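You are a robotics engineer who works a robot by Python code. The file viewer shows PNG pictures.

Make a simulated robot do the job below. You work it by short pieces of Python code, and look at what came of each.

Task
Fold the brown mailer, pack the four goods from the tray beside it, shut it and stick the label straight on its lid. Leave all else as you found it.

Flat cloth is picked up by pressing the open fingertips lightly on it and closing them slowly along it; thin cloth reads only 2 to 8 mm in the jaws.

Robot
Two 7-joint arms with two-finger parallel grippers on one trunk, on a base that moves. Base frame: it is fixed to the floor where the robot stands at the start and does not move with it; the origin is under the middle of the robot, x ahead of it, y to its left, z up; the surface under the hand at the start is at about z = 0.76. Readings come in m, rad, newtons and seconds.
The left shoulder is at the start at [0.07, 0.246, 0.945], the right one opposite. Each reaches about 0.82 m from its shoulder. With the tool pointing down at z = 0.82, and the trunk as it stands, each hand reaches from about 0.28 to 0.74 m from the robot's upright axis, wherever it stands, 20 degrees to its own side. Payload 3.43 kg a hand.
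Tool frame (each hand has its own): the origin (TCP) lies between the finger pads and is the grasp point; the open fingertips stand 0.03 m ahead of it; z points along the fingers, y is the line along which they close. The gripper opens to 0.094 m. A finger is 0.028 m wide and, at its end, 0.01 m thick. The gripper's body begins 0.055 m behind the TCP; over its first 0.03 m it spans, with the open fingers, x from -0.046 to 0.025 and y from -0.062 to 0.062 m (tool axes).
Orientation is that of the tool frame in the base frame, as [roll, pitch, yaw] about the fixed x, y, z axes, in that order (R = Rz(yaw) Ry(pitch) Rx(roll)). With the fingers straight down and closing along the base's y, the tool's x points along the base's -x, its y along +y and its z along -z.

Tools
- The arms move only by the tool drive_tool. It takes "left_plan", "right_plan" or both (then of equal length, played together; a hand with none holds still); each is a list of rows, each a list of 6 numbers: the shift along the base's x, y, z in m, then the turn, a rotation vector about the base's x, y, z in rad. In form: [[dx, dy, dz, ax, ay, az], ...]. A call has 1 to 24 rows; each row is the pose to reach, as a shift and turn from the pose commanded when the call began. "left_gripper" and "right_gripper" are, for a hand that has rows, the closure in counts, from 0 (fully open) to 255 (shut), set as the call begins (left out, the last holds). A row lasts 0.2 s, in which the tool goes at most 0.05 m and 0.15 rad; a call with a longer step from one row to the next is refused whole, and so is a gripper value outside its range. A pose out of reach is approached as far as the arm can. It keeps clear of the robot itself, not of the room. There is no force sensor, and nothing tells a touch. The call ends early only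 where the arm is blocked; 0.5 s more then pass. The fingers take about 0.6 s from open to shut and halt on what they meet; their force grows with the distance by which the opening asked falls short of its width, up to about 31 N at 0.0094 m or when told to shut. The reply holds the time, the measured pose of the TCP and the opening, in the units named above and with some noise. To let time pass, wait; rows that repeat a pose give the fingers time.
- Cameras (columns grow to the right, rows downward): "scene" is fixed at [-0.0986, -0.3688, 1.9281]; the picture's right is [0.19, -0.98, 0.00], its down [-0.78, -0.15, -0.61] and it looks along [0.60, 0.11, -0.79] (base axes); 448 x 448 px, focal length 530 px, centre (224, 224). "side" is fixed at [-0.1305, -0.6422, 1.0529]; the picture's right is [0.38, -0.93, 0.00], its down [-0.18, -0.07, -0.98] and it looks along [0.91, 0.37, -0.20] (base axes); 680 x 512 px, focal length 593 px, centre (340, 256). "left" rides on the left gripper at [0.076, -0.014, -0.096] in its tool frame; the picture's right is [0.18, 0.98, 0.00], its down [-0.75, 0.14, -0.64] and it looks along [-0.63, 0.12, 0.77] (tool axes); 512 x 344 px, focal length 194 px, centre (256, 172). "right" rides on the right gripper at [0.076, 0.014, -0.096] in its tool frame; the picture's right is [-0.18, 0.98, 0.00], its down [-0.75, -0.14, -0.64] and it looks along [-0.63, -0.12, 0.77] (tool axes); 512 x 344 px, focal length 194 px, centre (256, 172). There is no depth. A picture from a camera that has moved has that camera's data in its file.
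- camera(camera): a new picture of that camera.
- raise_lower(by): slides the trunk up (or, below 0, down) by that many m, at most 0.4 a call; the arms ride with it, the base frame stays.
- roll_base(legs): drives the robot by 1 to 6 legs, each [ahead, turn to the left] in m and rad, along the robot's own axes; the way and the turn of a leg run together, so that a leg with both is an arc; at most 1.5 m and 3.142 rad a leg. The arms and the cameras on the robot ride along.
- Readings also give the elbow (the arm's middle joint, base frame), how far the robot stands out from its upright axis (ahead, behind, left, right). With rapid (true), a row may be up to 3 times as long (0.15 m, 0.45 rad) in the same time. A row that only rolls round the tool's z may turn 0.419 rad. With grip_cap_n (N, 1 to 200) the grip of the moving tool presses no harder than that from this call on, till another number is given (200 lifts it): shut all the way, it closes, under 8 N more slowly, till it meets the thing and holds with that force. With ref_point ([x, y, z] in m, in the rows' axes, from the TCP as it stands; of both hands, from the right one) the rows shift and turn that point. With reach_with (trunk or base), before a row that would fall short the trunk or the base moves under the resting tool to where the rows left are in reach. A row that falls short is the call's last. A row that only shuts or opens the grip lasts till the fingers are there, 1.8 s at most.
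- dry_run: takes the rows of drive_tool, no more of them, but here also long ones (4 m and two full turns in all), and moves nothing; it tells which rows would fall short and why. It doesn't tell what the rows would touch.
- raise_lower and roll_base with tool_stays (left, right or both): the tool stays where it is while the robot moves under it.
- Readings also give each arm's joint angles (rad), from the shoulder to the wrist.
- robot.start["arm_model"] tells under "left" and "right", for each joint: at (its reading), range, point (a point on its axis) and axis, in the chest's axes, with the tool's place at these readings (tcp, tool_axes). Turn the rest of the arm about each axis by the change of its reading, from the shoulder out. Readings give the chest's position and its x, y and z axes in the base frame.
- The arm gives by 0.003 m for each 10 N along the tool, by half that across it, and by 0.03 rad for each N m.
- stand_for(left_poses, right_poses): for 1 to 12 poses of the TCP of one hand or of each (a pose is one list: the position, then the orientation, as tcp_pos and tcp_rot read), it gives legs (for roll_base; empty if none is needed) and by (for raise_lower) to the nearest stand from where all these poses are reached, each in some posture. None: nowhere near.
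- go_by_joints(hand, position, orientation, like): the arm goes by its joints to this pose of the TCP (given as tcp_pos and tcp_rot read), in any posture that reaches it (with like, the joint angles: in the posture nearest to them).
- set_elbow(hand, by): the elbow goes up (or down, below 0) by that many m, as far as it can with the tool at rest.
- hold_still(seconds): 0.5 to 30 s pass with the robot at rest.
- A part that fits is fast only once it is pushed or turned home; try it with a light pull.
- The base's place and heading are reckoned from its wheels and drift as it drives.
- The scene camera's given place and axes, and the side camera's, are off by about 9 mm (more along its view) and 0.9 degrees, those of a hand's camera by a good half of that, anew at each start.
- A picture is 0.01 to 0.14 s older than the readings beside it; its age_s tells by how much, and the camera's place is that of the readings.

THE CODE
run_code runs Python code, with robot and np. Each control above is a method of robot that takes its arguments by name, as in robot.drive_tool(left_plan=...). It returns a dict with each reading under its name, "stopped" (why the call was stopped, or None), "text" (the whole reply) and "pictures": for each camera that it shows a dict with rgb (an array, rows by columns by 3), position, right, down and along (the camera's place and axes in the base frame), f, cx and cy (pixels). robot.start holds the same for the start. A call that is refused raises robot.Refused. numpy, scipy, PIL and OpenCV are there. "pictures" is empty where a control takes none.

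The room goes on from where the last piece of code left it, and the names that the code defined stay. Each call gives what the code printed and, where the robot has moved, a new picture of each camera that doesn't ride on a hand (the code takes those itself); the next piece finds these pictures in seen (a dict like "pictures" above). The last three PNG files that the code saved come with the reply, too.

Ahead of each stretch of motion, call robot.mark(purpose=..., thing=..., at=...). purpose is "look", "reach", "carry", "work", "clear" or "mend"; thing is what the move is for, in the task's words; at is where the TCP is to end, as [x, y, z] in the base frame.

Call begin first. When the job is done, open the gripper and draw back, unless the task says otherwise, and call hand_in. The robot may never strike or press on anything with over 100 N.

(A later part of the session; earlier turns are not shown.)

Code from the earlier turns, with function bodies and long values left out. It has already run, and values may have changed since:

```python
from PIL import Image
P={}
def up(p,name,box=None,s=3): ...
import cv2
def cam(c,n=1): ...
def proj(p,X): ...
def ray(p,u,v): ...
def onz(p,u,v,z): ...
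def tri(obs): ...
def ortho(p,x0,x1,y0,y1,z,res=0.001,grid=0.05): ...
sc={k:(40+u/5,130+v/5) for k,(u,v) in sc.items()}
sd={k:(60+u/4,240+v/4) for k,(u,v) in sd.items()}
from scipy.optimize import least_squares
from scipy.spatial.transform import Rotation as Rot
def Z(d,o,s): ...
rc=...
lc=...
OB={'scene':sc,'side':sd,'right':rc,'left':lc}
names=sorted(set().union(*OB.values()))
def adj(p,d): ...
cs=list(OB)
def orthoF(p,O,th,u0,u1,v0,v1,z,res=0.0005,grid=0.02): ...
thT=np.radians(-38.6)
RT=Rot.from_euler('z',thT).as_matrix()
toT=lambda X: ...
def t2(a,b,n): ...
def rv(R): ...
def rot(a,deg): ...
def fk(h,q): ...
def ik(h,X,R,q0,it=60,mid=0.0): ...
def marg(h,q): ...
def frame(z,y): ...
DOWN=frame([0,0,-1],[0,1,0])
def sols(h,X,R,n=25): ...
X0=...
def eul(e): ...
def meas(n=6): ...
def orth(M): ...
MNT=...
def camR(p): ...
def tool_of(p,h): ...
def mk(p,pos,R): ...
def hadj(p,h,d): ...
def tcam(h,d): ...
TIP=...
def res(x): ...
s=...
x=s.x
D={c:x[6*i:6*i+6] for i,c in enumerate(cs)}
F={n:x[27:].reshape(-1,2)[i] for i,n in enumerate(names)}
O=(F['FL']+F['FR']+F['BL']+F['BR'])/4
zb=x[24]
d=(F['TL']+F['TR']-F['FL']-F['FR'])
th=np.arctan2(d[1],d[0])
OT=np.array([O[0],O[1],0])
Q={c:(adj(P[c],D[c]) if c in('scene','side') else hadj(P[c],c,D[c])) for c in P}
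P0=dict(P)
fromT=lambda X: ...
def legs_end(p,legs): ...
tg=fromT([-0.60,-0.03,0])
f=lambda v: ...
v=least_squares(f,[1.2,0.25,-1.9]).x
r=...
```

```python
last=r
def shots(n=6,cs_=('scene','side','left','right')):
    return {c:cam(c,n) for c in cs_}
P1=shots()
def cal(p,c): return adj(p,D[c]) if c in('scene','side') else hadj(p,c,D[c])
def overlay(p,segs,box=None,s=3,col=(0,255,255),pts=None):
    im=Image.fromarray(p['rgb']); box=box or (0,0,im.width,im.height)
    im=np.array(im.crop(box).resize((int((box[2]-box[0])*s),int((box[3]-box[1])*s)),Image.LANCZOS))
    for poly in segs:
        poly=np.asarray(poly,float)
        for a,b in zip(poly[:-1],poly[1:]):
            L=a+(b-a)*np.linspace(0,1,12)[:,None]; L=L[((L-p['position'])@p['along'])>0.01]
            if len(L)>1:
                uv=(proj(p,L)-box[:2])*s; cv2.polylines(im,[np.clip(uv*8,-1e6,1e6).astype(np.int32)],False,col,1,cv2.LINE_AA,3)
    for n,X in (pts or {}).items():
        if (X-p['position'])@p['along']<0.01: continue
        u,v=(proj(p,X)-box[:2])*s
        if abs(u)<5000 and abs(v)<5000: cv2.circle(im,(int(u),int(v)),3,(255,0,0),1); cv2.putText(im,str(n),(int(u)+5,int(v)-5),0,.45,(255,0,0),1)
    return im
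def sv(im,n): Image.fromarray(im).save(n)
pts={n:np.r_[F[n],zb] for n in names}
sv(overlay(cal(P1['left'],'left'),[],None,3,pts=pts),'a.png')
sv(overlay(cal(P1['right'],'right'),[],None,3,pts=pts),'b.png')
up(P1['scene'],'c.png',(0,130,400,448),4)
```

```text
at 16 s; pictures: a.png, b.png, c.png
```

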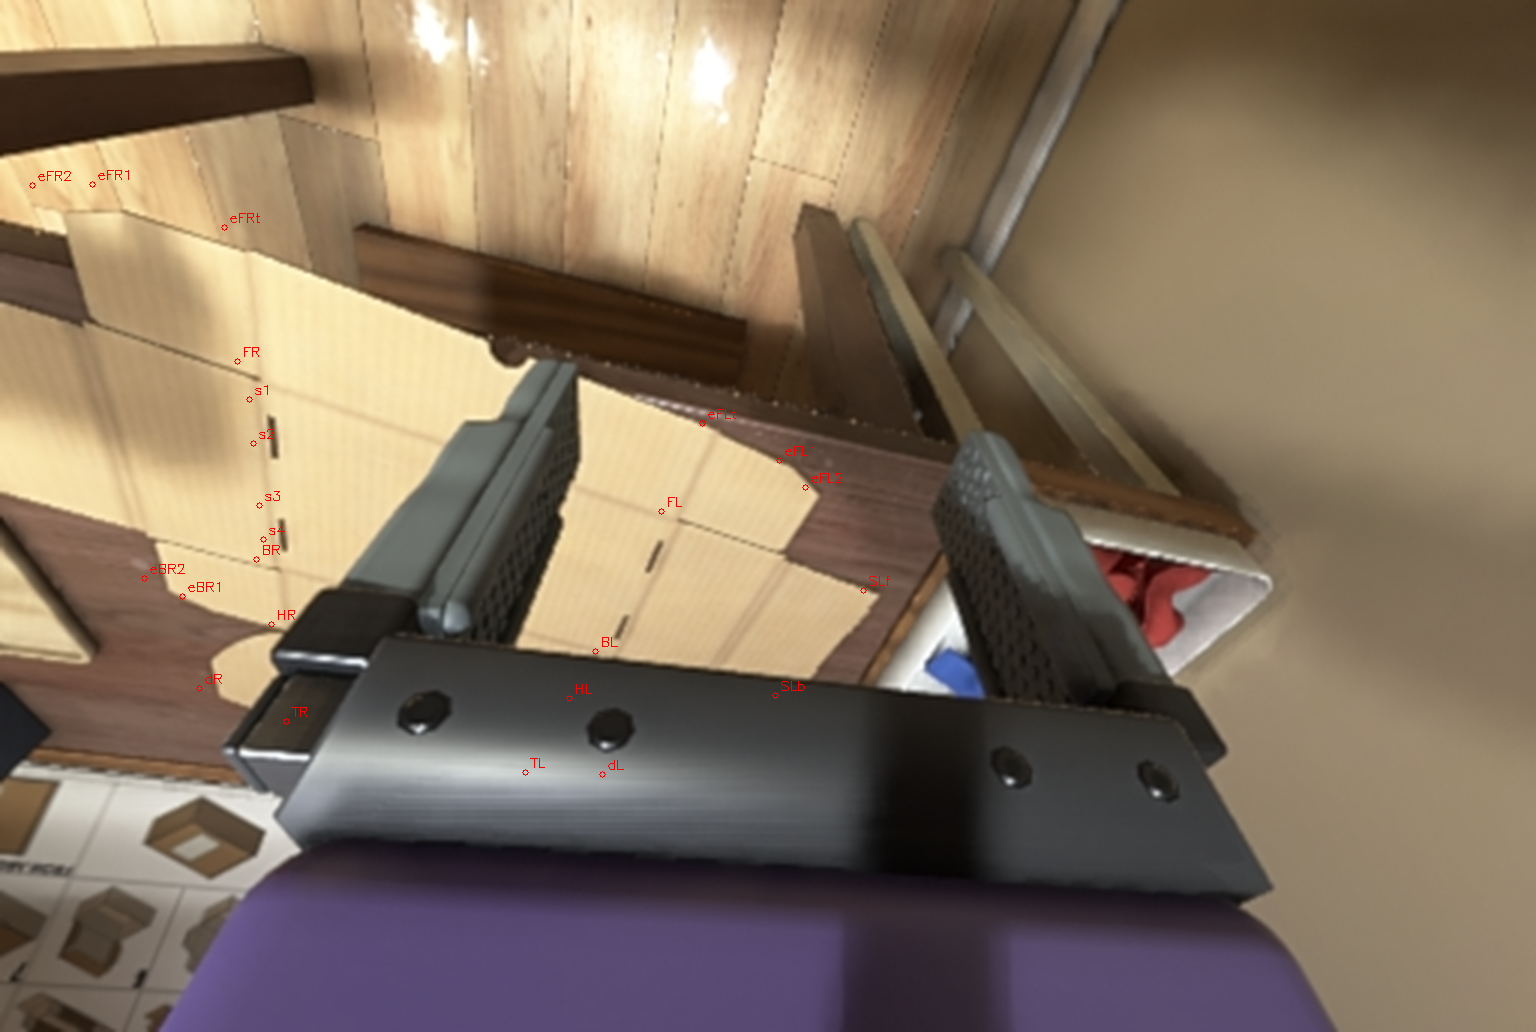

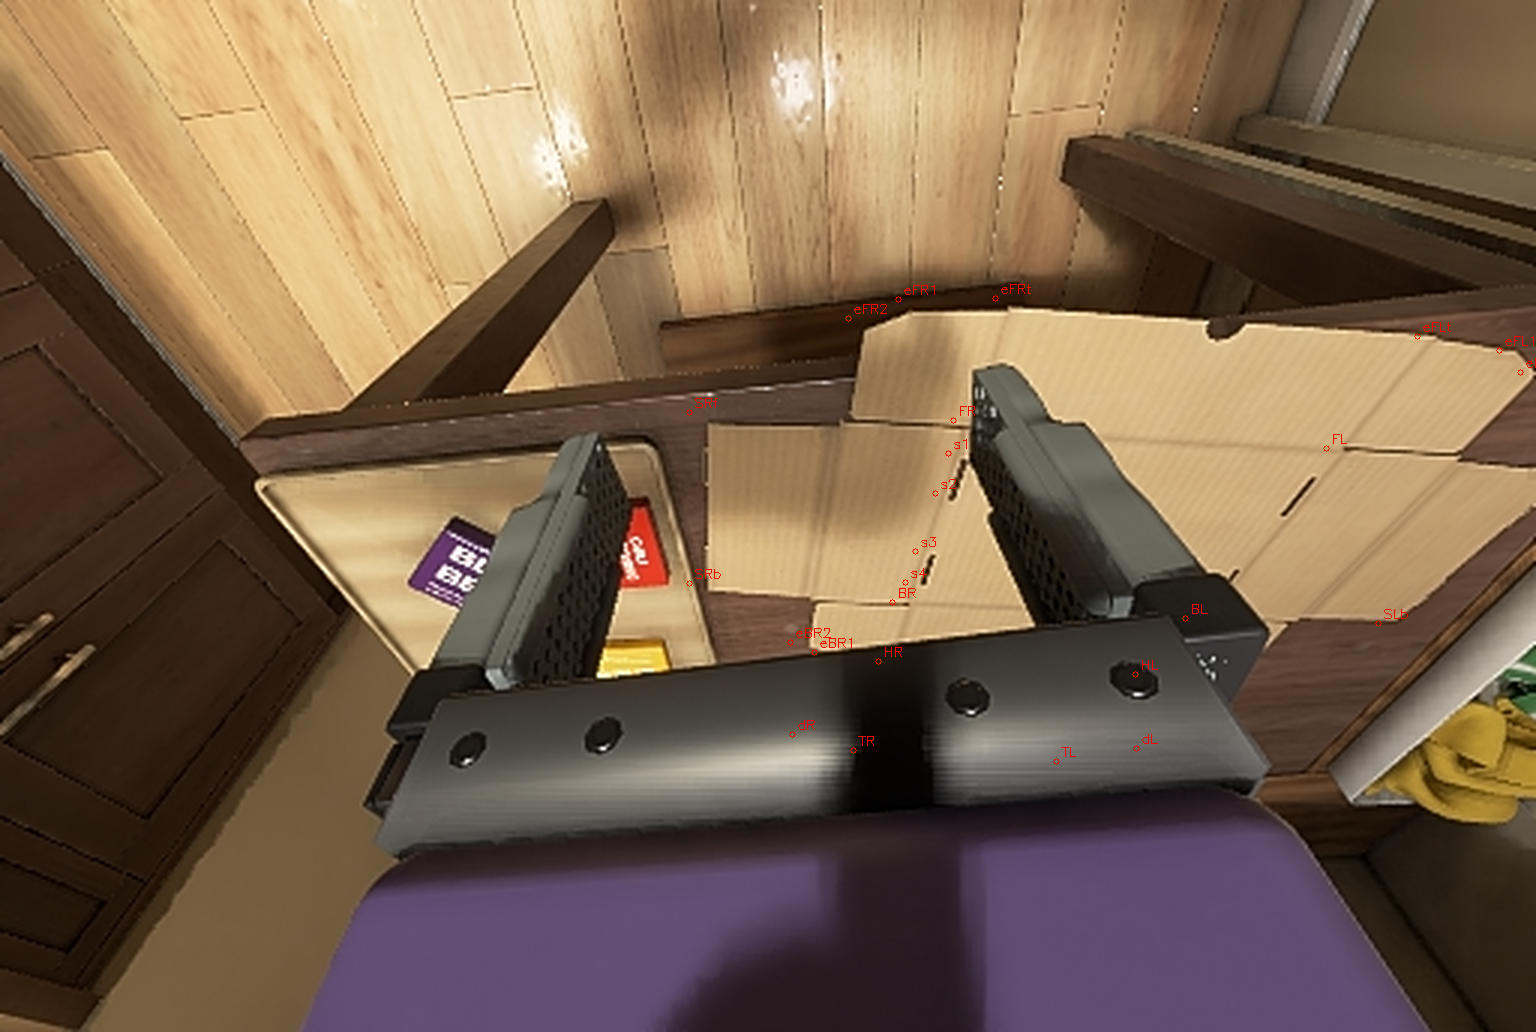

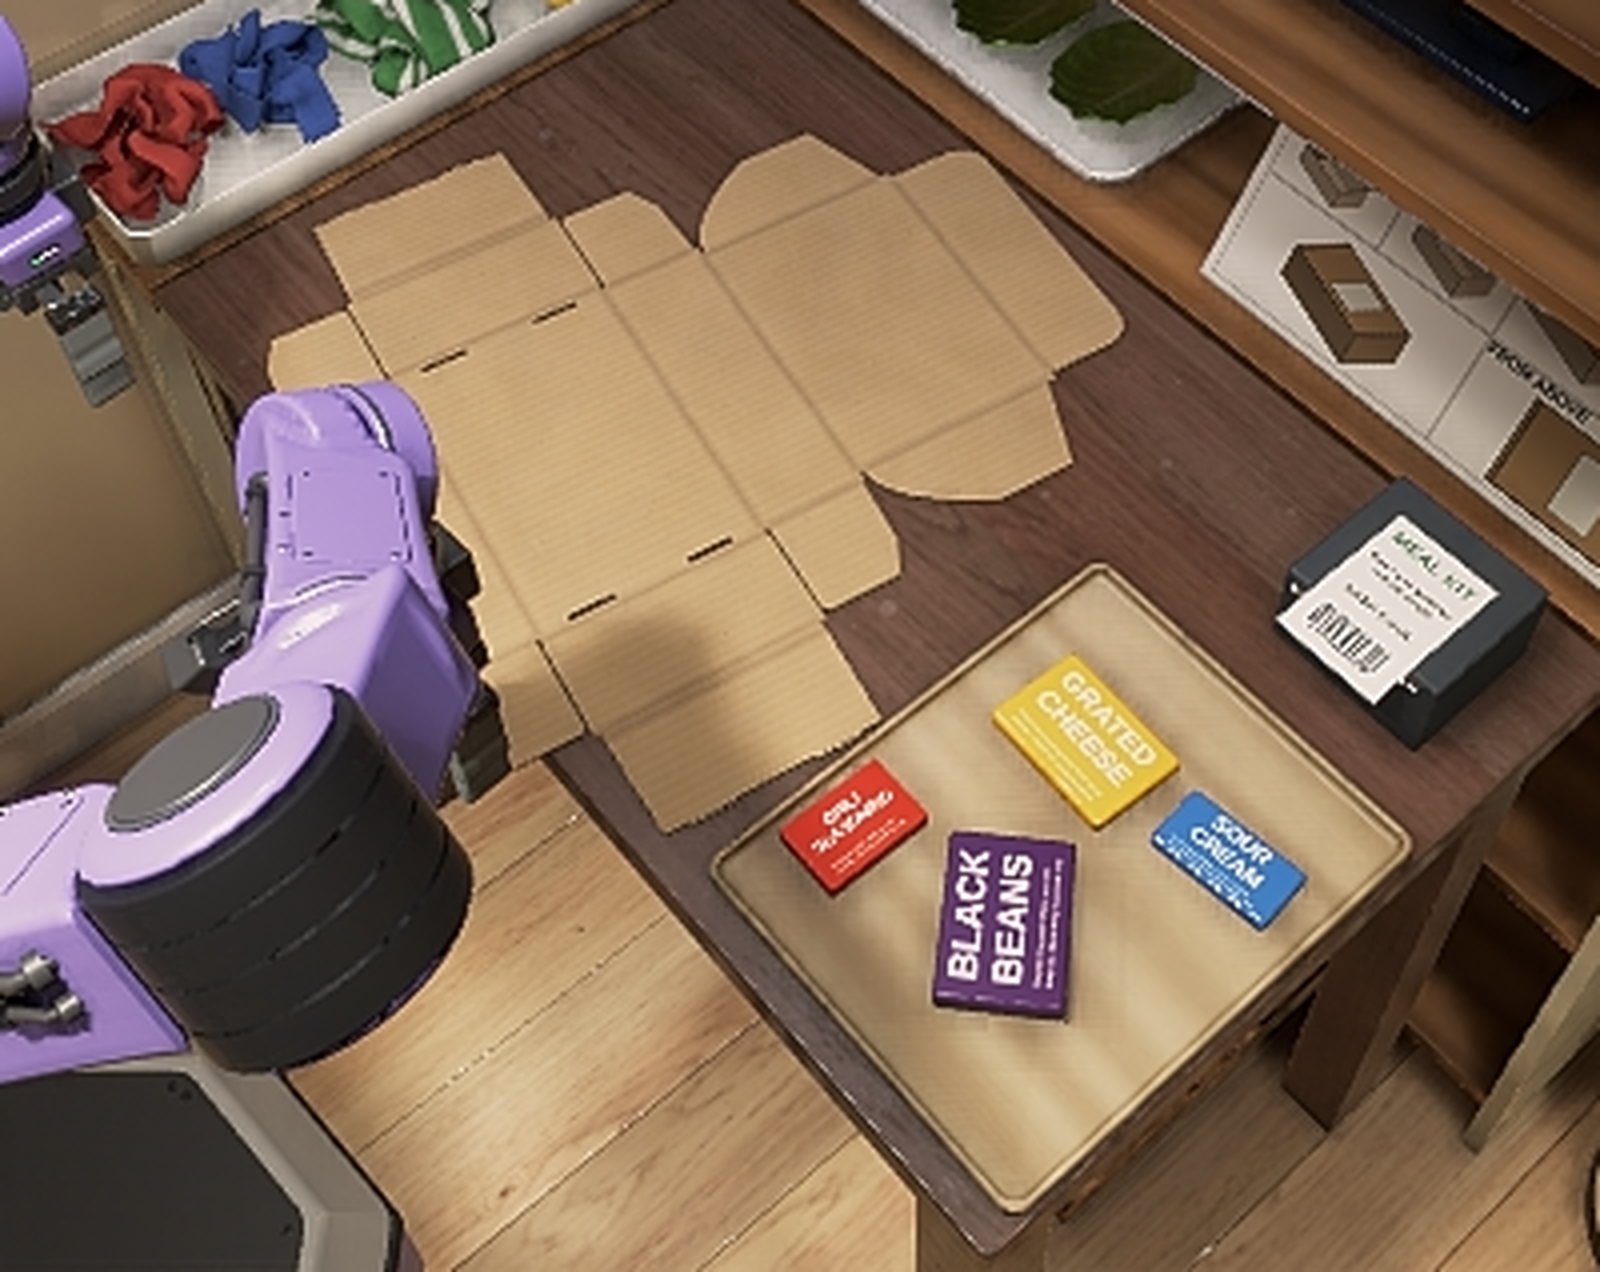

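```python
l1=Z({'eFR2':(67,212),'eFR1':(122,211),'eFRt':(247,250),'FR':(260,379),'s1':(272,417),'s2':(275,458),'s3':(281,520),'s4':(285,550),'BR':(279,569),'FL':(678,520),'eFL1':(793,466),'eFL2':(820,494),'SLf':(881,595),'eFLt':(713,430),'l1':(660,542),'l2':(649,572),'l3':(626,616),'l4':(618,638)},(0,0),3)
r1=Z({'eFR2':(864,329),'eFR1':(912,312),'eFRt':(1010,308),'SRf':(708,424),'SRb':(708,590),'BR':(909,604),'s1':(965,461),'s2':(951,500),'s3':(932,556),'s4':(923,584),'FL':(1344,450),'l1':(1314,478),'l2':(1283,516),'eFLt':(1437,335),'eFL1':(1518,351),'SLb':(1401,621)},(0,0),3)
sc.update(Z({'BR':(767,529),'s2':(615,597),'s3':(688,559),'s4':(731,539),'SRf':(668,833),'SRb':(880,718),'l1':(422,371),'l2':(466,352),'l3':(533,321),'l4':(576,304)},(0,130),4))
SH={'c':(83,122),'h':(160.7,118),'t':(317,111.5),'S':(75.5,284),'d':(287,182),'e1':(153,174),'e2':(141.5,198),'et':(158,121),'so':(59.5,117.7),'si':(26.5,117.7)}
SYM={'FL':('c',-1,1),'FR':('c',-1,-1),'BL':('c',1,1),'BR':('c',1,-1),'HL':('h',1,1),'HR':('h',1,-1),'TL':('t',1,1),'TR':('t',1,-1),'SLf':('S',-1,1),'SLb':('S',1,1),'SRf':('S',-1,-1),'SRb':('S',1,-1),'dL':('d',1,1),'dR':('d',1,-1),'eBR1':('e1',1,-1),'eBR2':('e2',1,-1),'eFR1':('e1',-1,-1),'eFR2':('e2',-1,-1),'eFL1':('e1',-1,1),'eFL2':('e2',-1,1),'eFRt':('et',-1,-1),'eFLt':('et',-1,1),'s1':('so',-1,-1),'s2':('si',-1,-1),'s3':('si',1,-1),'s4':('so',1,-1),'l1':('so',-1,1),'l2':('si',-1,1),'l3':('si',1,1),'l4':('so',1,1)}
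shk=list(SH)
VIEWS=[('scene',P0['scene'],sc,0),('side',P0['side'],sd,0),('right',P0['right'],rc,0),('left',P0['left'],lc,0),('left',P1['left'],l1,1),('right',P1['right'],r1,1)]
def Rz(a): return Rot.from_euler('z',a).as_matrix()
def BA(x0=None,zprior=None):
    def res(x):
        z,xw,zt=x[24:27]; B=[x[27:30],x[30:33]]; sh=dict(zip(shk,x[33:53].reshape(-1,2))); e=x[53:].reshape(-1,6)
        r=[(xw-0.013)/0.002,(zt-0.03)/0.001]
        if zprior: r.append((z-zprior)/0.0005)
        Dd={c:x[6*i:6*i+6] for i,c in enumerate(cs)}
        for i,c in enumerate(cs):
            d=Dd[c]; s=1 if i<2 else .55; r+=list(d[:3]/(0.006*s))+list(d[3:]/(0.009*s))
            if i>=2:
                for (sx,sy),uv in TIP[c].items(): r+=list((proj(tcam(c,d),[sx*xw,sy*0.047,zt])-uv)/0.6)
        for j,(c,p,ob,k) in enumerate(VIEWS):
            q=adj(p,Dd[c]) if c in('scene','side') else adj(hadj(p,c,Dd[c]),e[j])
            r+=list(e[j][:3]/0.0007)+list(e[j][3:]/0.0015)
            L=np.array([[sh[SYM[n][0]][0]*SYM[n][1],sh[SYM[n][0]][1]*SYM[n][2],0] for n in ob])
            r+=list(((proj(q,L@Rz(B[k][2]).T+[B[k][0],B[k][1],z])-np.array(list(ob.values())))/0.45).ravel())
        return np.array(r)
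    x0=np.r_[np.concatenate([D[c] for c in cs]),zb,0.013,0.03,O,th,O,th,np.ravel([SH[k] for k in shk])/1000,np.zeros(6*len(VIEWS))]
    return least_squares(res,x0,loss='soft_l1')
s=BA(); x=s.x; sdv=np.sqrt(np.diag(np.linalg.inv(s.jac.T@s.jac)))
print(x[24:33],sdv[24:33],np.sqrt(np.mean(s.fun**2)))
D={c:x[6*i:6*i+6] for i,c in enumerate(cs)}
for c in D: print(c,D[c].round(4))
print(dict(zip(shk,(x[33:53].reshape(-1,2)*1000).round(1).tolist())))
zb=x[24]; B0=x[27:30].copy(); B1=x[30:33].copy(); print(np.degrees(B0[2]),np.degrees(B1[2]))
```

```text
[ 7.60547286e-01  1.29438034e-02  2.99394160e-02  6.98577503e-01
 -9.39398087e-05 -8.54627520e-01  7.09609421e-01  6.51339903e-03
 -8.34143201e-01] [0.00157133 0.00022742 0.00095624 0.00150133 0.00098675 0.00264044
 0.00133998 0.00105605 0.00273185] 0.7767615630277604
scene [-0.0049 -0.0013  0.0028  0.003  -0.0119 -0.0084]
side [ 0.0023 -0.0066 -0.0055  0.007  -0.004   0.0026]
right [ 0.0073 -0.0038 -0.0026  0.0002  0.0015 -0.0035]
left [ 0.0014 -0.0013  0.0031  0.003   0.0043  0.0001]
{'c': [83.3, 122.8], 'h': [160.9, 118.0], 't': [318.0, 110.5], 'S': [75.5, 285.1], 'd': [287.6, 182.1], 'e1': [153.7, 173.9], 'e2': [141.8, 198.4], 'et': [158.7, 121.8], 'so': [59.3, 118.6], 'si': [26.8, 118.9]}
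-48.966549924553256 -47.79288490199525
at 16 s; pictures: none, as the robot has not moved
```

```python
from scipy.spatial.transform import Slerp
OT=np.array([B0[0],B0[1],0.]); RW=Rz(thT+B1[2]-B0[2]); OW=np.array([B1[0],B1[1],0.])
def T2W(X,R=None): return RW@np.asarray(X,float)+OW if R is None else (RW@np.asarray(X,float)+OW,RW@R)
def W2T(X,R=None): return RW.T@(np.asarray(X,float)-OW) if R is None else (RW.T@(np.asarray(X,float)-OW),RW.T@R)
def camT(p,c):
    q=cal(p,c)
    if c in('scene','side'): return mk(q,RT.T@(q['position']-OT),RT.T@camR(q))
    return mk(q,*W2T(q['position'],camR(q)))
def look(n=5,cs_=('scene','side','left','right')):
    global RAW
    RAW=shots(n,cs_); return {c:camT(p,c) for c,p in RAW.items()}
def rd(r,h): return np.array(r[h+'_tcp_pos']),eul(r[h+'_tcp_rot'])
def fkW(r,h):
    X,R,_,_=fk(h,r[h+'_joint angles']); A=orth(np.array(r['chest axes']).T); return A@X+r['chest position'],A@R
CMD={}
for h in('left','right'):
    X,R=rd(last,h); X2,R2=tool_of(P1[h],h); X3,R3=fkW(last,h); print(h,X,X2,X3,rv(R2@R.T),rv(R3@R.T))
    CMD[h]=((X+X2)/2,orth(R+R2))
def cur(h): return W2T(*CMD[h])
def seg(a,b,v=0.04,w=0.13,n=None):
    d=rv(b[1]@a[1].T); n=n or max(1,int(np.ceil(max(np.linalg.norm(b[0]-a[0])/v,np.linalg.norm(d)/w)-1e-6)))
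    return [(a[0]+(b[0]-a[0])*k/n,Rot.from_rotvec(d*k/n).as_matrix()@a[1]) for k in range(1,n+1)]
def path(a,keys,v=0.04,w=0.13):
    out=[]
    for b in keys: out+=seg(a,b,v,w); a=b
    return out
def curve(a,keys,v=0.04,w=0.13):
    # Bezier through control poses (corners are rounded), evenly paced
    Pp=np.array([a[0]]+[k[0] for k in keys]); Rv=np.array([np.zeros(3)]+[rv(k[1]@a[1].T) for k in keys])
    from scipy.special import comb
    t=np.linspace(0,1,200); n=len(Pp)-1; Bm=np.array([comb(n,i)*t**i*(1-t)**(n-i) for i in range(n+1)]).T
    X=Bm@Pp; V=Bm@Rv; c=np.r_[0,np.cumsum(np.maximum(np.linalg.norm(np.diff(X,axis=0),axis=1)/v,np.linalg.norm(np.diff(V,axis=0),axis=1)/w))]
    N=max(1,int(np.ceil(c[-1]))); tt=np.interp(np.arange(1,N+1)*c[-1]/N,c,t)
    return [(np.array([np.interp(s,t,X[:,i]) for i in range(3)]),Rot.from_rotvec([np.interp(s,t,V[:,i]) for i in range(3)]).as_matrix()@a[1]) for s in tt]
def rows(h,poses):
    X0,R0=CMD[h]; out=[]
    for X,R in poses:
        X,R=T2W(X,R); out.append([float(a) for a in np.r_[X-X0,rv(R@R0.T)]])
    return out
def cnt(w): return int(round(np.clip(255*(1-w/0.094),0,255)))
LOG=[]
def rep(r,hs=('left','right')):
    for h in hs:
        X,R=W2T(*rd(r,h)); Xc,Rc=cur(h); Xf,_=W2T(*fkW(r,h))
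        print(f"{h}: T{X.round(4)} err mm{((X-Xc)*1000).round(1)} fk{((Xf-Xc)*1000).round(1)} deg{np.degrees(rv(R@Rc.T)).round(1)} w={r[h+'_width']} q={np.round(r[h+'_joint angles'],2).tolist()} elb={W2T(r[h+'_elbow']).round(2)}")
def pad(L,Rr):
    if L and Rr:
        n=max(len(L),len(Rr)); L=L+[L[-1]]*(n-len(L)); Rr=Rr+[Rr[-1]]*(n-len(Rr))
    return L,Rr
def go(L=None,R=None,lw=None,rw=None,quiet=False,**kw):
    global last
    L,R=pad(L,R); n=len(L or R); nc=int(np.ceil(n/24)); sz=int(np.ceil(n/nc))
    for i in range(0,n,sz):
        a={}
        if L: a['left_plan']=rows('left',L[i:i+sz])
        if R: a['right_plan']=rows('right',R[i:i+sz])
        if i==0:
            if lw is not None: a['left_gripper']=cnt(lw)
            if rw is not None: a['right_gripper']=cnt(rw)
        r=robot.drive_tool(**a,**kw); last=r; LOG.append(r)
        if L: CMD['left']=T2W(*L[i:i+sz][-1])
        if R: CMD['right']=T2W(*R[i:i+sz][-1])
        extra=[l for l in r['text'].split('\n') if l.split(':')[0] not in robot.start]
        if extra: print('NOTE',extra)
        if r['stopped']: print('STOPPED',r['stopped']); rep(r); raise RuntimeError('stopped')
    if not quiet: print('t',r['time_s'],'chest z',r['chest position'][2]); rep(r)
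    return r
def dry(L=None,R=None):
    L,R=pad(L,R); n=len(L or R); idx=np.unique(np.round(np.linspace(0,n-1,min(n,24))).astype(int)); a={}
    if L: a['left_plan']=rows('left',[L[i] for i in idx])
    if R: a['right_plan']=rows('right',[R[i] for i in idx])
    t=robot.dry_run(**a)['text']; print(n,'rows:',t); return t
def mark(p,thing,X): robot.mark(purpose=p,thing=thing,at=[float(a) for a in T2W(X)])
# box frame: origin on the base's centre, at the board's top face
BOX=np.array([0,0,B0[2]-thT]); ZB=zb; TH=0.002
def B2T(X,R=None):
    Rb=Rz(BOX[2]); Y=Rb@np.asarray(X,float)+[BOX[0],BOX[1],ZB]
    return Y if R is None else (Y,Rb@R)
def T2B(X,R=None):
    Rb=Rz(BOX[2]); Y=Rb.T@(np.asarray(X,float)-[BOX[0],BOX[1],ZB])
    return Y if R is None else (Y,Rb.T@R)
UP=np.array([0,0,1.])
def padpose(c,e,n,L,phi,psi,s,w,sg=1,off=0):
    # outer pad touches the panel's edge (panel at phi), s from the fingertip; fingers lie along angle psi
    c,e,n=map(lambda a:np.asarray(a,float),(c,e,n)); f,g=np.radians(phi),np.radians(psi)
    ef=e*np.cos(f)+n*np.sin(f); mf=-e*np.sin(f)+n*np.cos(f); z=-(e*np.cos(g)+n*np.sin(g)); m=-e*np.sin(g)+n*np.cos(g)
    Xc=c+L*ef-off*mf
    return B2T(Xc-(0.03-s)*z+w/2*m,frame(z,sg*m))
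def tips(u,v,w,R=DOWN): return B2T(np.array([u,v,w])-0.03*R[:,2],R)
fw=lambda phi,psi,s,w,L=0.078:padpose([-0.0805,-0.095,-0.001],[-1,0,0],UP,L,phi,psi,s,w,sg=-1,off=0.001)
print(fw(90,90,0.03,0.04)[1].round(2))
Lp=curve(cur('left'),[tips(0,0.05,0.12),tips(0,0.05,0.005)])
a=fw(-4,35,-0.012,0.04)
Rp=curve(cur('right'),[(a[0]+[-0.05,0,0.06],a[1]),a],w=0.14)
FW=[fw(-3,35,0.015,0.04)]+[fw(p,np.interp(p,[0,45,70,200],[35,55,70,200]),np.interp(p,[0,45,70],[.015,.015,.035]),0.04) for p in range(4,111,7)]
dry(Lp,Rp); dry(Lp+[Lp[-1]]*10,Rp+FW)
print(T2B(a[0]),cur('right')[0],cur('left')[0])
```

```text
left [0.6124 0.2765 0.9671] [0.61131797 0.27494373 0.9667955 ] [0.61350946 0.27503002 0.9668293 ] [-0.00052536 -0.00153513  0.00074084] [-0.00060958 -0.00127206  0.00068036]
right [ 0.4035 -0.0246  0.9762] [ 0.4024012  -0.02581472  0.9759213 ] [ 0.4029944  -0.02606675  0.97655975] [-0.00076933  0.00021427  0.00010639] [ 0.00063409 -0.00049052 -0.00198335]
[[-0.18 -0.98  0.  ]
 [-0.98  0.18 -0.  ]
 [ 0.   -0.   -1.  ]]
12 rows: every row is in reach
29 rows: every row is in reach
[-0.1811731  -0.095       0.03303468] [-0.22425062 -0.21155969  0.97606065] [-0.24123608  0.15438103  0.96694775]
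at 16 s; pictures: scene, side
```

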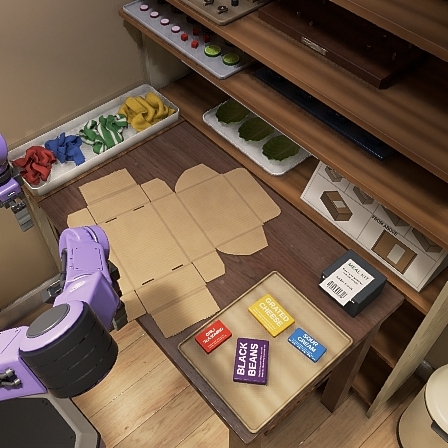

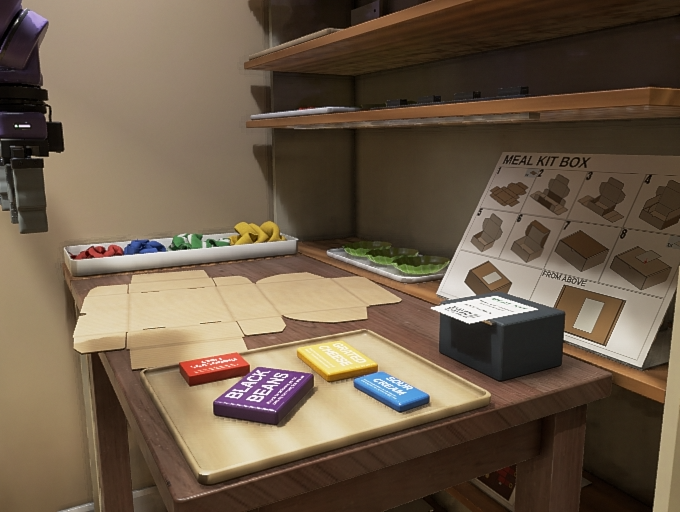

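```python
mark('reach','brown mailer, front wall',a[0])
go(Lp,Rp,rw=0.04)
V=look()
SEG=lambda pts:np.array([B2T(np.array(p)/1000) for p in pts])
def flatmodel():
    S=[[(-80.5,-124,0),(-80.5,124,0),(80.5,124,0),(80.5,-124,0),(-80.5,-124,0)],[(-158.7,-121.8,0),(-158.7,121.8,0)]]
    for g in(1,-1): S+=[[(-83,122*g,0),(-83,198*g,0),(-141.8,198.4*g,0),(-153.7,174*g,0),(-158,122*g,0)],[(-59.3,118.6*g,0),(-26.8,118.6*g,0)],[(59.3,118.6*g,0),(26.8,118.6*g,0)],[(-80,203*g,0),(-75.5,285*g,0),(75.5,285*g,0),(80,203*g,0)]]
    return [SEG(s) for s in S]
sv(overlay(V['left'],flatmodel(),None,3),'a.png'); sv(overlay(V['right'],flatmodel(),None,3),'b.png')
up(V['side'],'c.png',(0,180,340,420),4)
```

```text
NOTE ["left joints allow a turn about the tool's z of: [3.665, -2.443]", "right joints allow a turn about the tool's z of: [2.094, -1.571]"]
t 18.8 chest z 1.1965
left: T[0.0086 0.0528 0.7971] err mm[-0.4  3.6  1.6] fk[-0.4  2.8  2.8] deg[ 0.2  0.  -0.3] w=0.0941 q=[1.36, -0.17, 0.81, 0.4, -0.59, -1.32, 0.62] elb=[-0.28  0.16  1.12]
right: T[-0.1962 -0.0605  0.7926] err mm[-0.9  0.3 -1. ] fk[-1.1  1.8  0.4] deg[-0.1 -0.1 -0. ] w=0.0405 q=[1.61, -0.2, 0.58, 1.86, -1.92, -1.77, 1.75] elb=[-0.25 -0.19  1.18]
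at 19 s; pictures: scene, side, a.png, b.png, c.png
```

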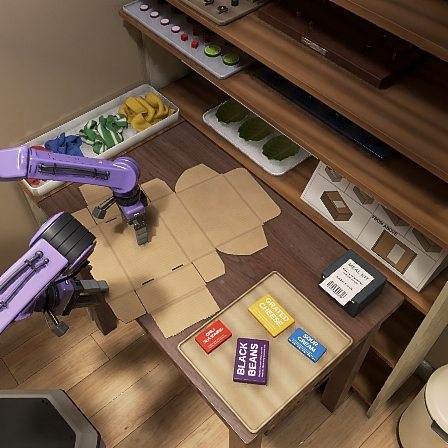

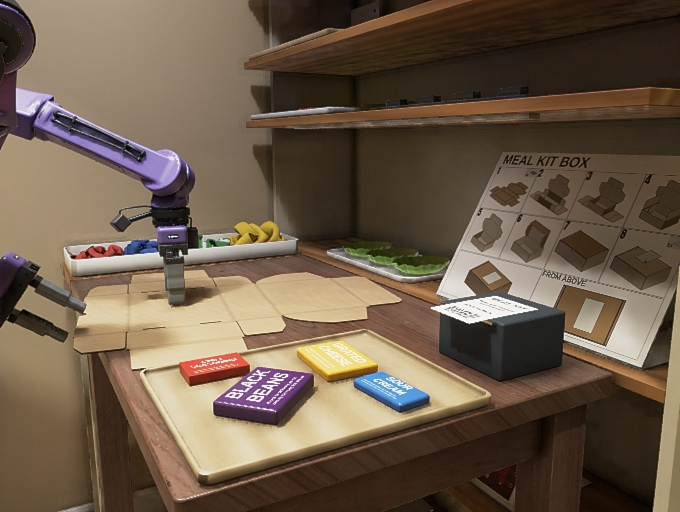

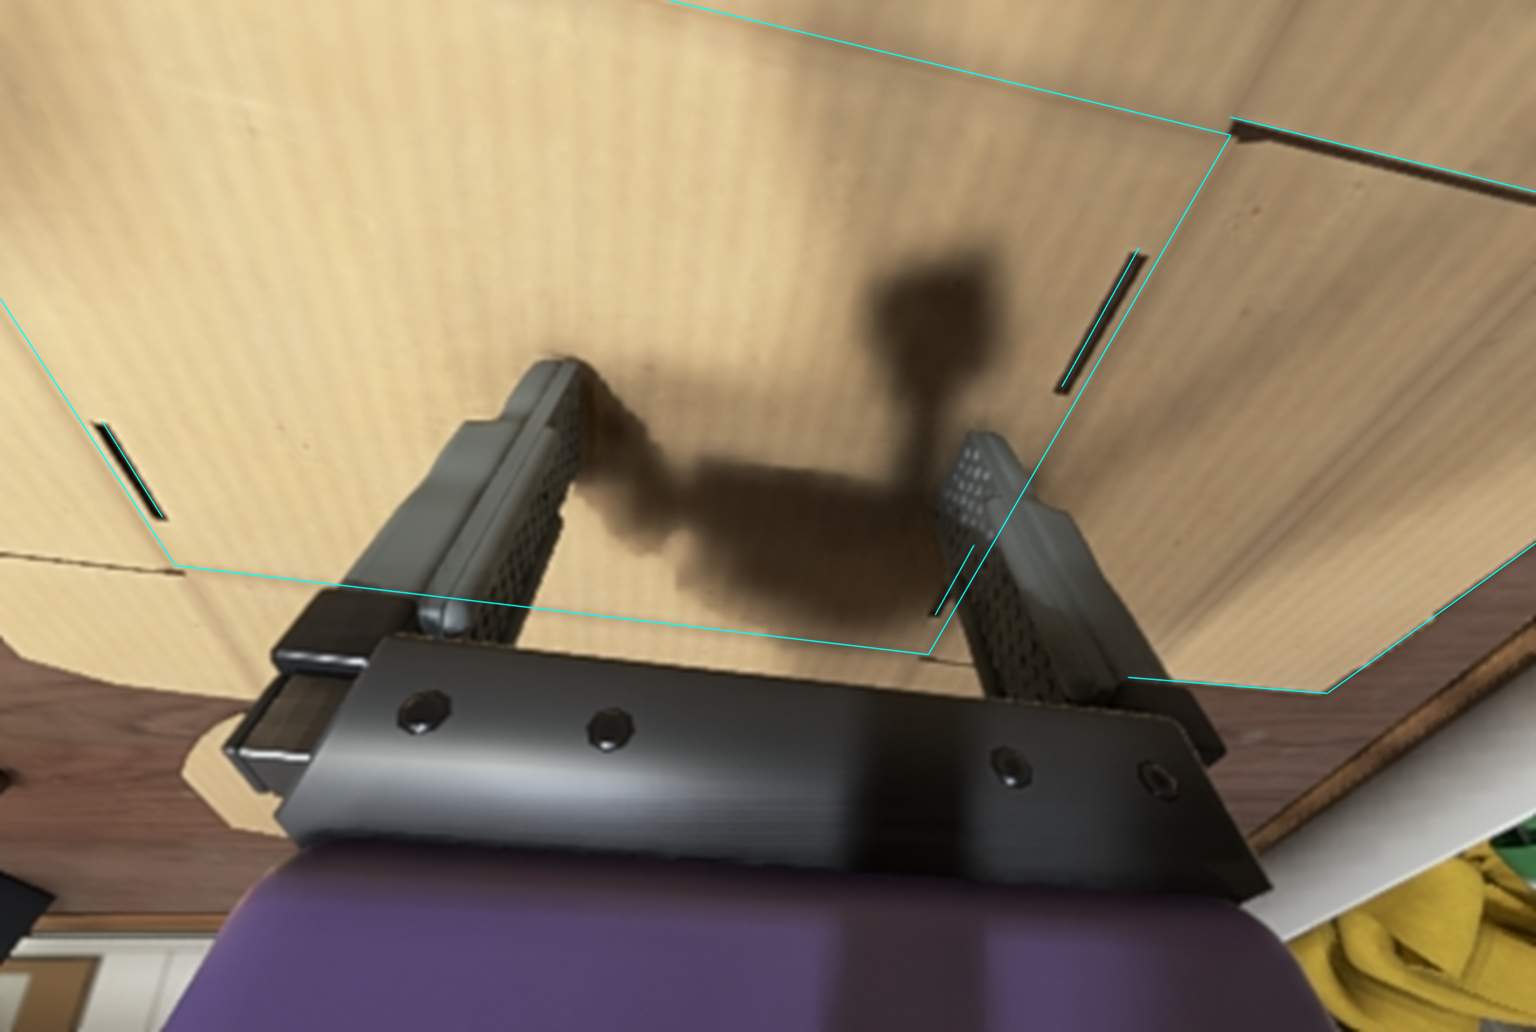

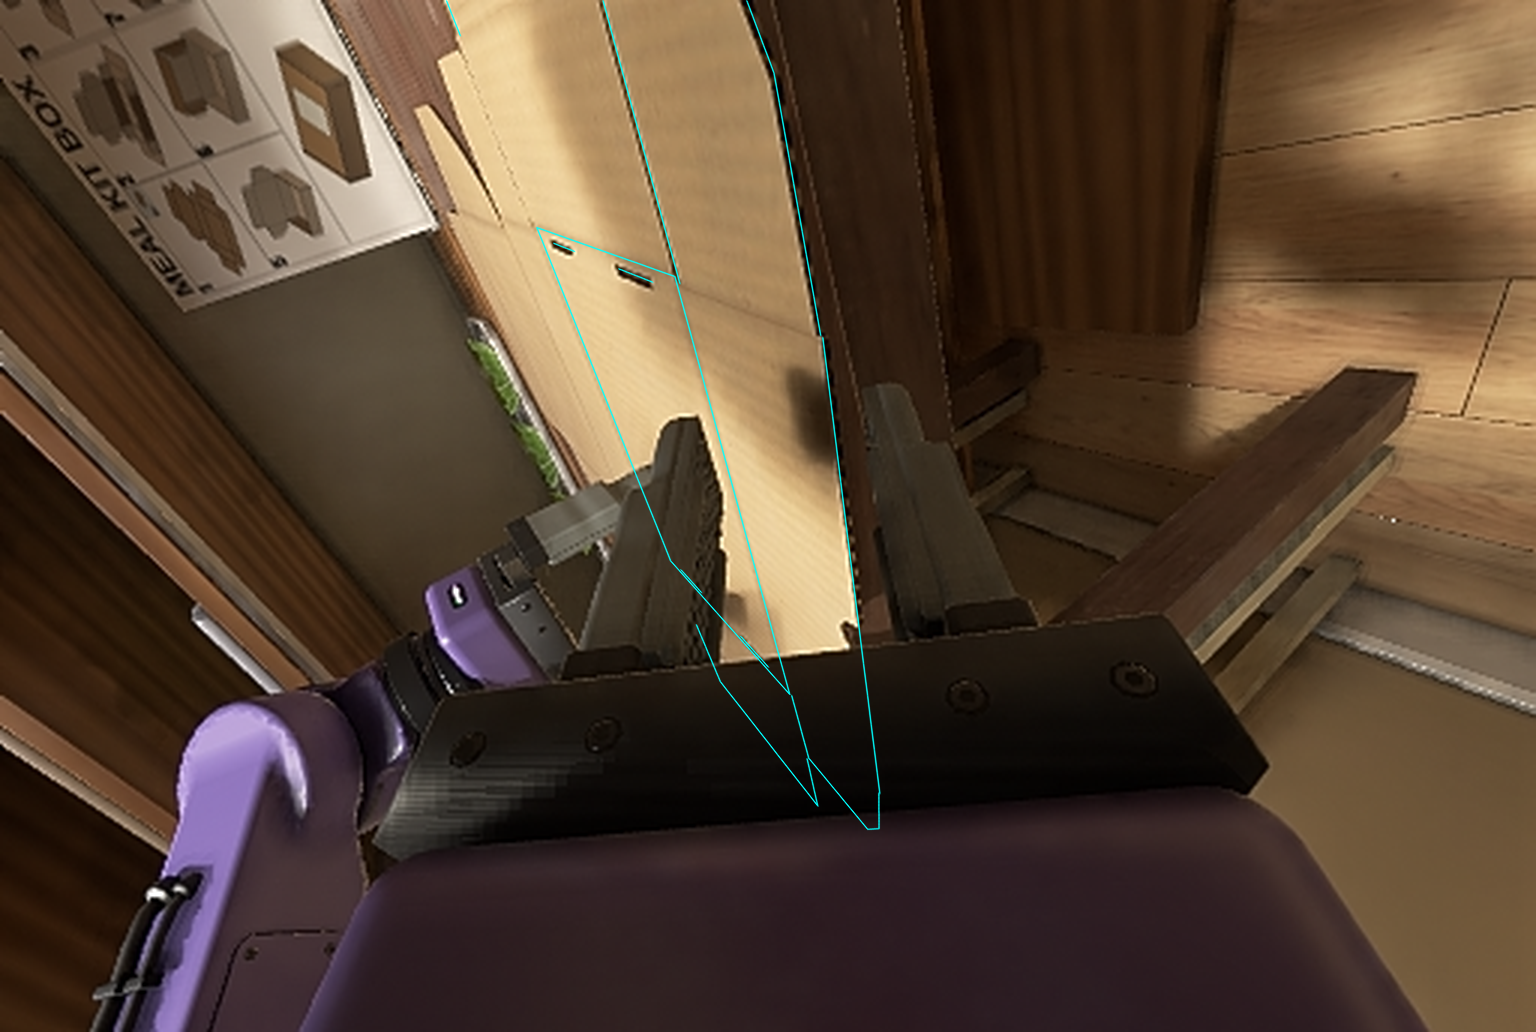

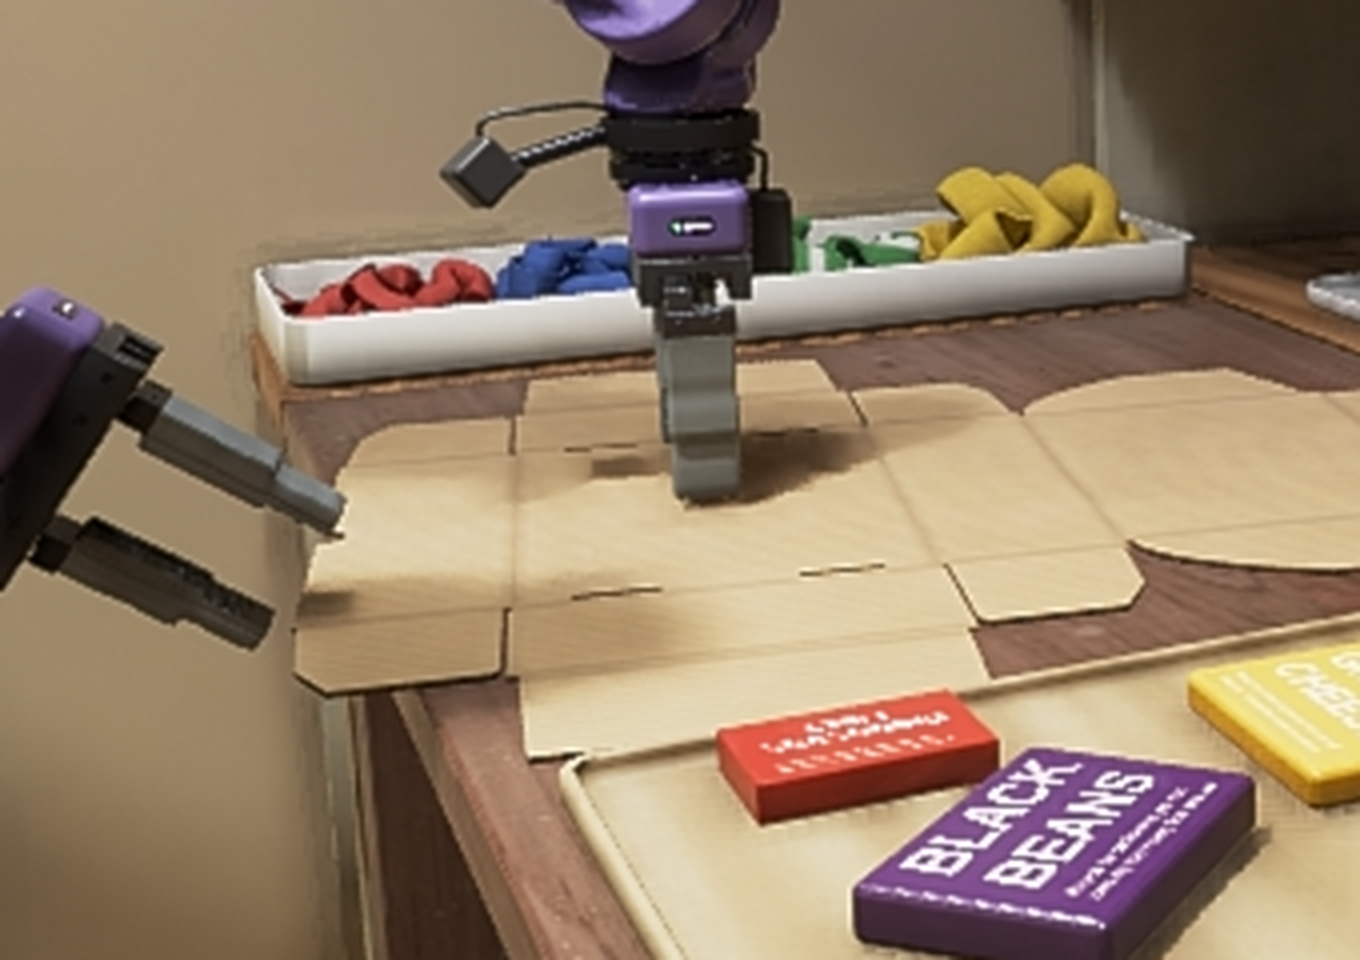

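```python
for h in('left','right'): print(h,((W2T(tool_of(RAW[h],h)[0])-cur(h)[0])*1000).round(1))
mark('work','brown mailer, hold the base',tips(0,0.05,-0.003)[0])
go(seg(cur('left'),tips(0,0.05,-0.003),n=3),seg(cur('right'),FW[0],n=3))
V=look()
def ce():
    for h in('left','right'):
        p=robot.camera(camera=h)['pictures'][h]; X,R=W2T(*tool_of(p,h)); print(h,'cam err',((X-cur(h)[0])*1000).round(1),'B',(T2B(X)*1000).round(1))
ce()
up(V['side'],'c.png',(0,220,240,380),6); sv(overlay(V['right'],flatmodel(),(150,60,400,240),5),'b.png')
```

```text
left [-1.5  1.4  2.2]
right [-1.4 -1.7 -1.1]
NOTE ["left joints allow a turn about the tool's z of: [3.665, -2.443]", "right joints allow a turn about the tool's z of: [2.094, -4.712]"]
t 20.2 chest z 1.1954
left: T[0.0088 0.0525 0.7928] err mm[-0.2  3.3  5.3] fk[-1.   4.1  4.6] deg[-0.  -0.1 -0.1] w=0.0941 q=[1.32, -0.2, 0.82, 0.3, -0.57, -1.35, 0.59] elb=[-0.28  0.15  1.11]
right: T[-0.1747 -0.0647  0.7806] err mm[-1.1  0.1  1.1] fk[-1.3  0.9  0.5] deg[ 0.  -0.1 -0. ] w=0.0405 q=[1.59, -0.18, 0.54, 1.78, -1.99, -1.68, 1.69] elb=[-0.25 -0.19  1.17]
left cam err [-1.2  1.5  5.7] B [-1.5 51.2 32.7]
right cam err [-2.4 -1.9  0.6] B [-161.2  -97.3   19.6]
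at 20 s; pictures: scene, side, c.png, b.png
```

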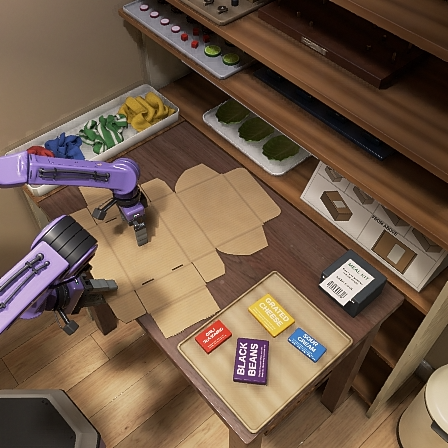

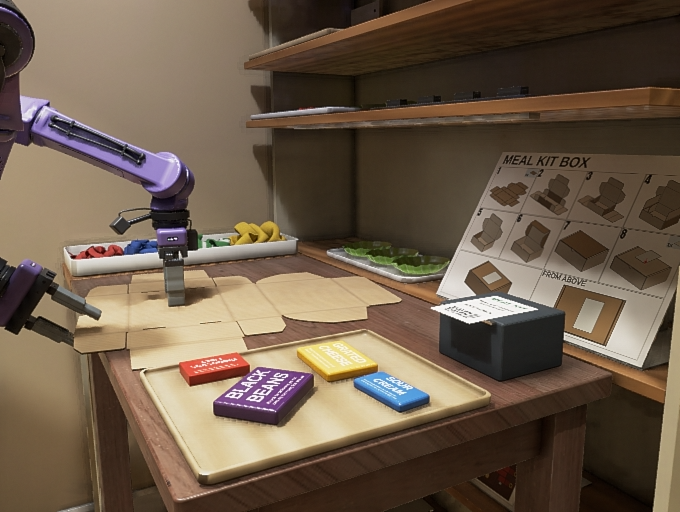

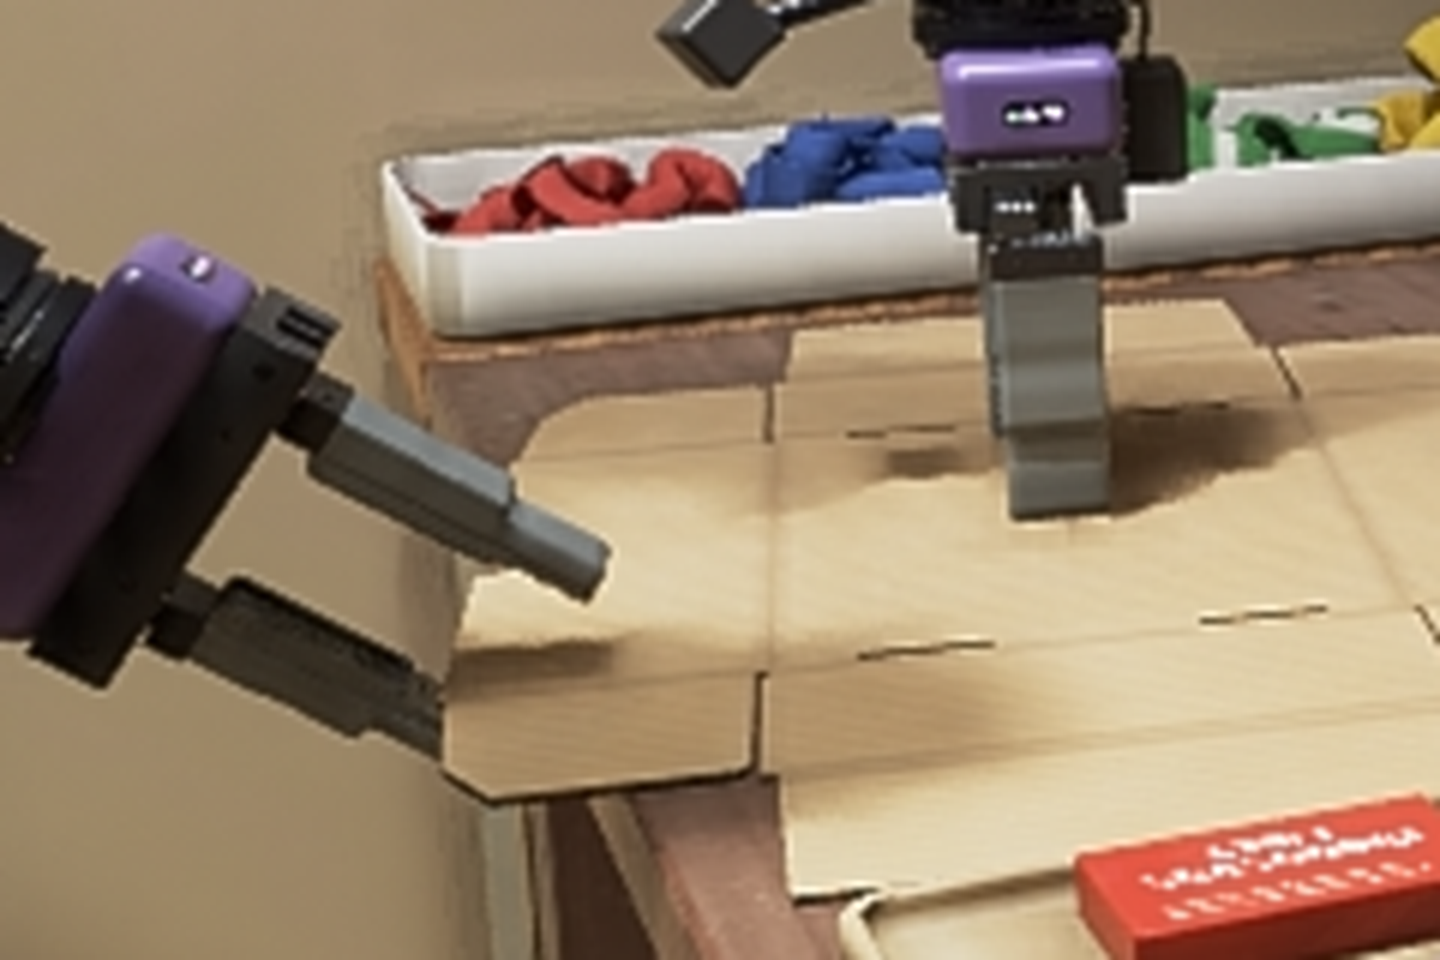

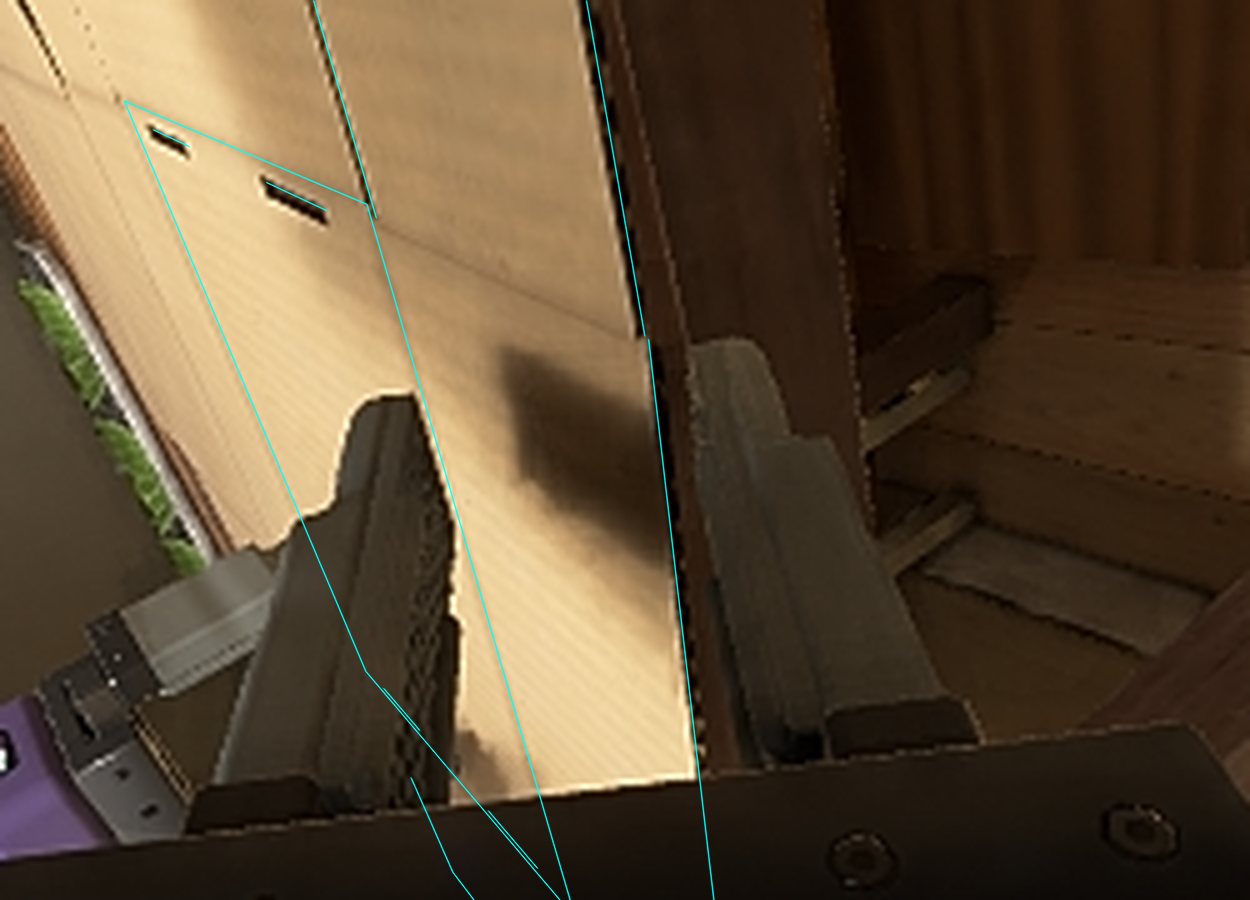

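```python
ZB=0.762
FW=[fw(p,np.interp(p,[0,45,70,200],[35,55,70,200]),np.interp(p,[0,45,70],[.015,.015,.035]),0.04) for p in list(range(3,110,7))+[110]]
mark('work','brown mailer, fold the front wall',FW[-1][0])
go(R=path(cur('right'),FW,w=0.149))
V=look()
up(V['side'],'c.png',(0,160,300,400),5); up(V['right'],'b.png',None,2.5); up(V['left'],'a.png',None,2.5)
```

```text
NOTE ["right joints allow a turn about the tool's z of: [3.665, -2.793]"]
t 24.0 chest z 1.1962
left: T[0.0088 0.0519 0.7929] err mm[-0.2  2.7  5.4] fk[-0.3 -0.3  5.8] deg[ 0.  -0.4  0.2] w=0.094 q=[1.31, -0.19, 0.88, 0.3, -0.64, -1.34, 0.61] elb=[-0.29  0.15  1.11]
right: T[-0.055  -0.0861  0.8289] err mm[-0.9  0.6  5.8] fk[-2.5 -1.   5. ] deg[0.4 0.1 0.7] w=0.0424 q=[1.44, 0.13, 1.07, 0.81, -0.53, -1.61, -0.31] elb=[-0.24 -0.28  1.15]
at 24 s; pictures: scene, side, c.png, b.png, a.png
```

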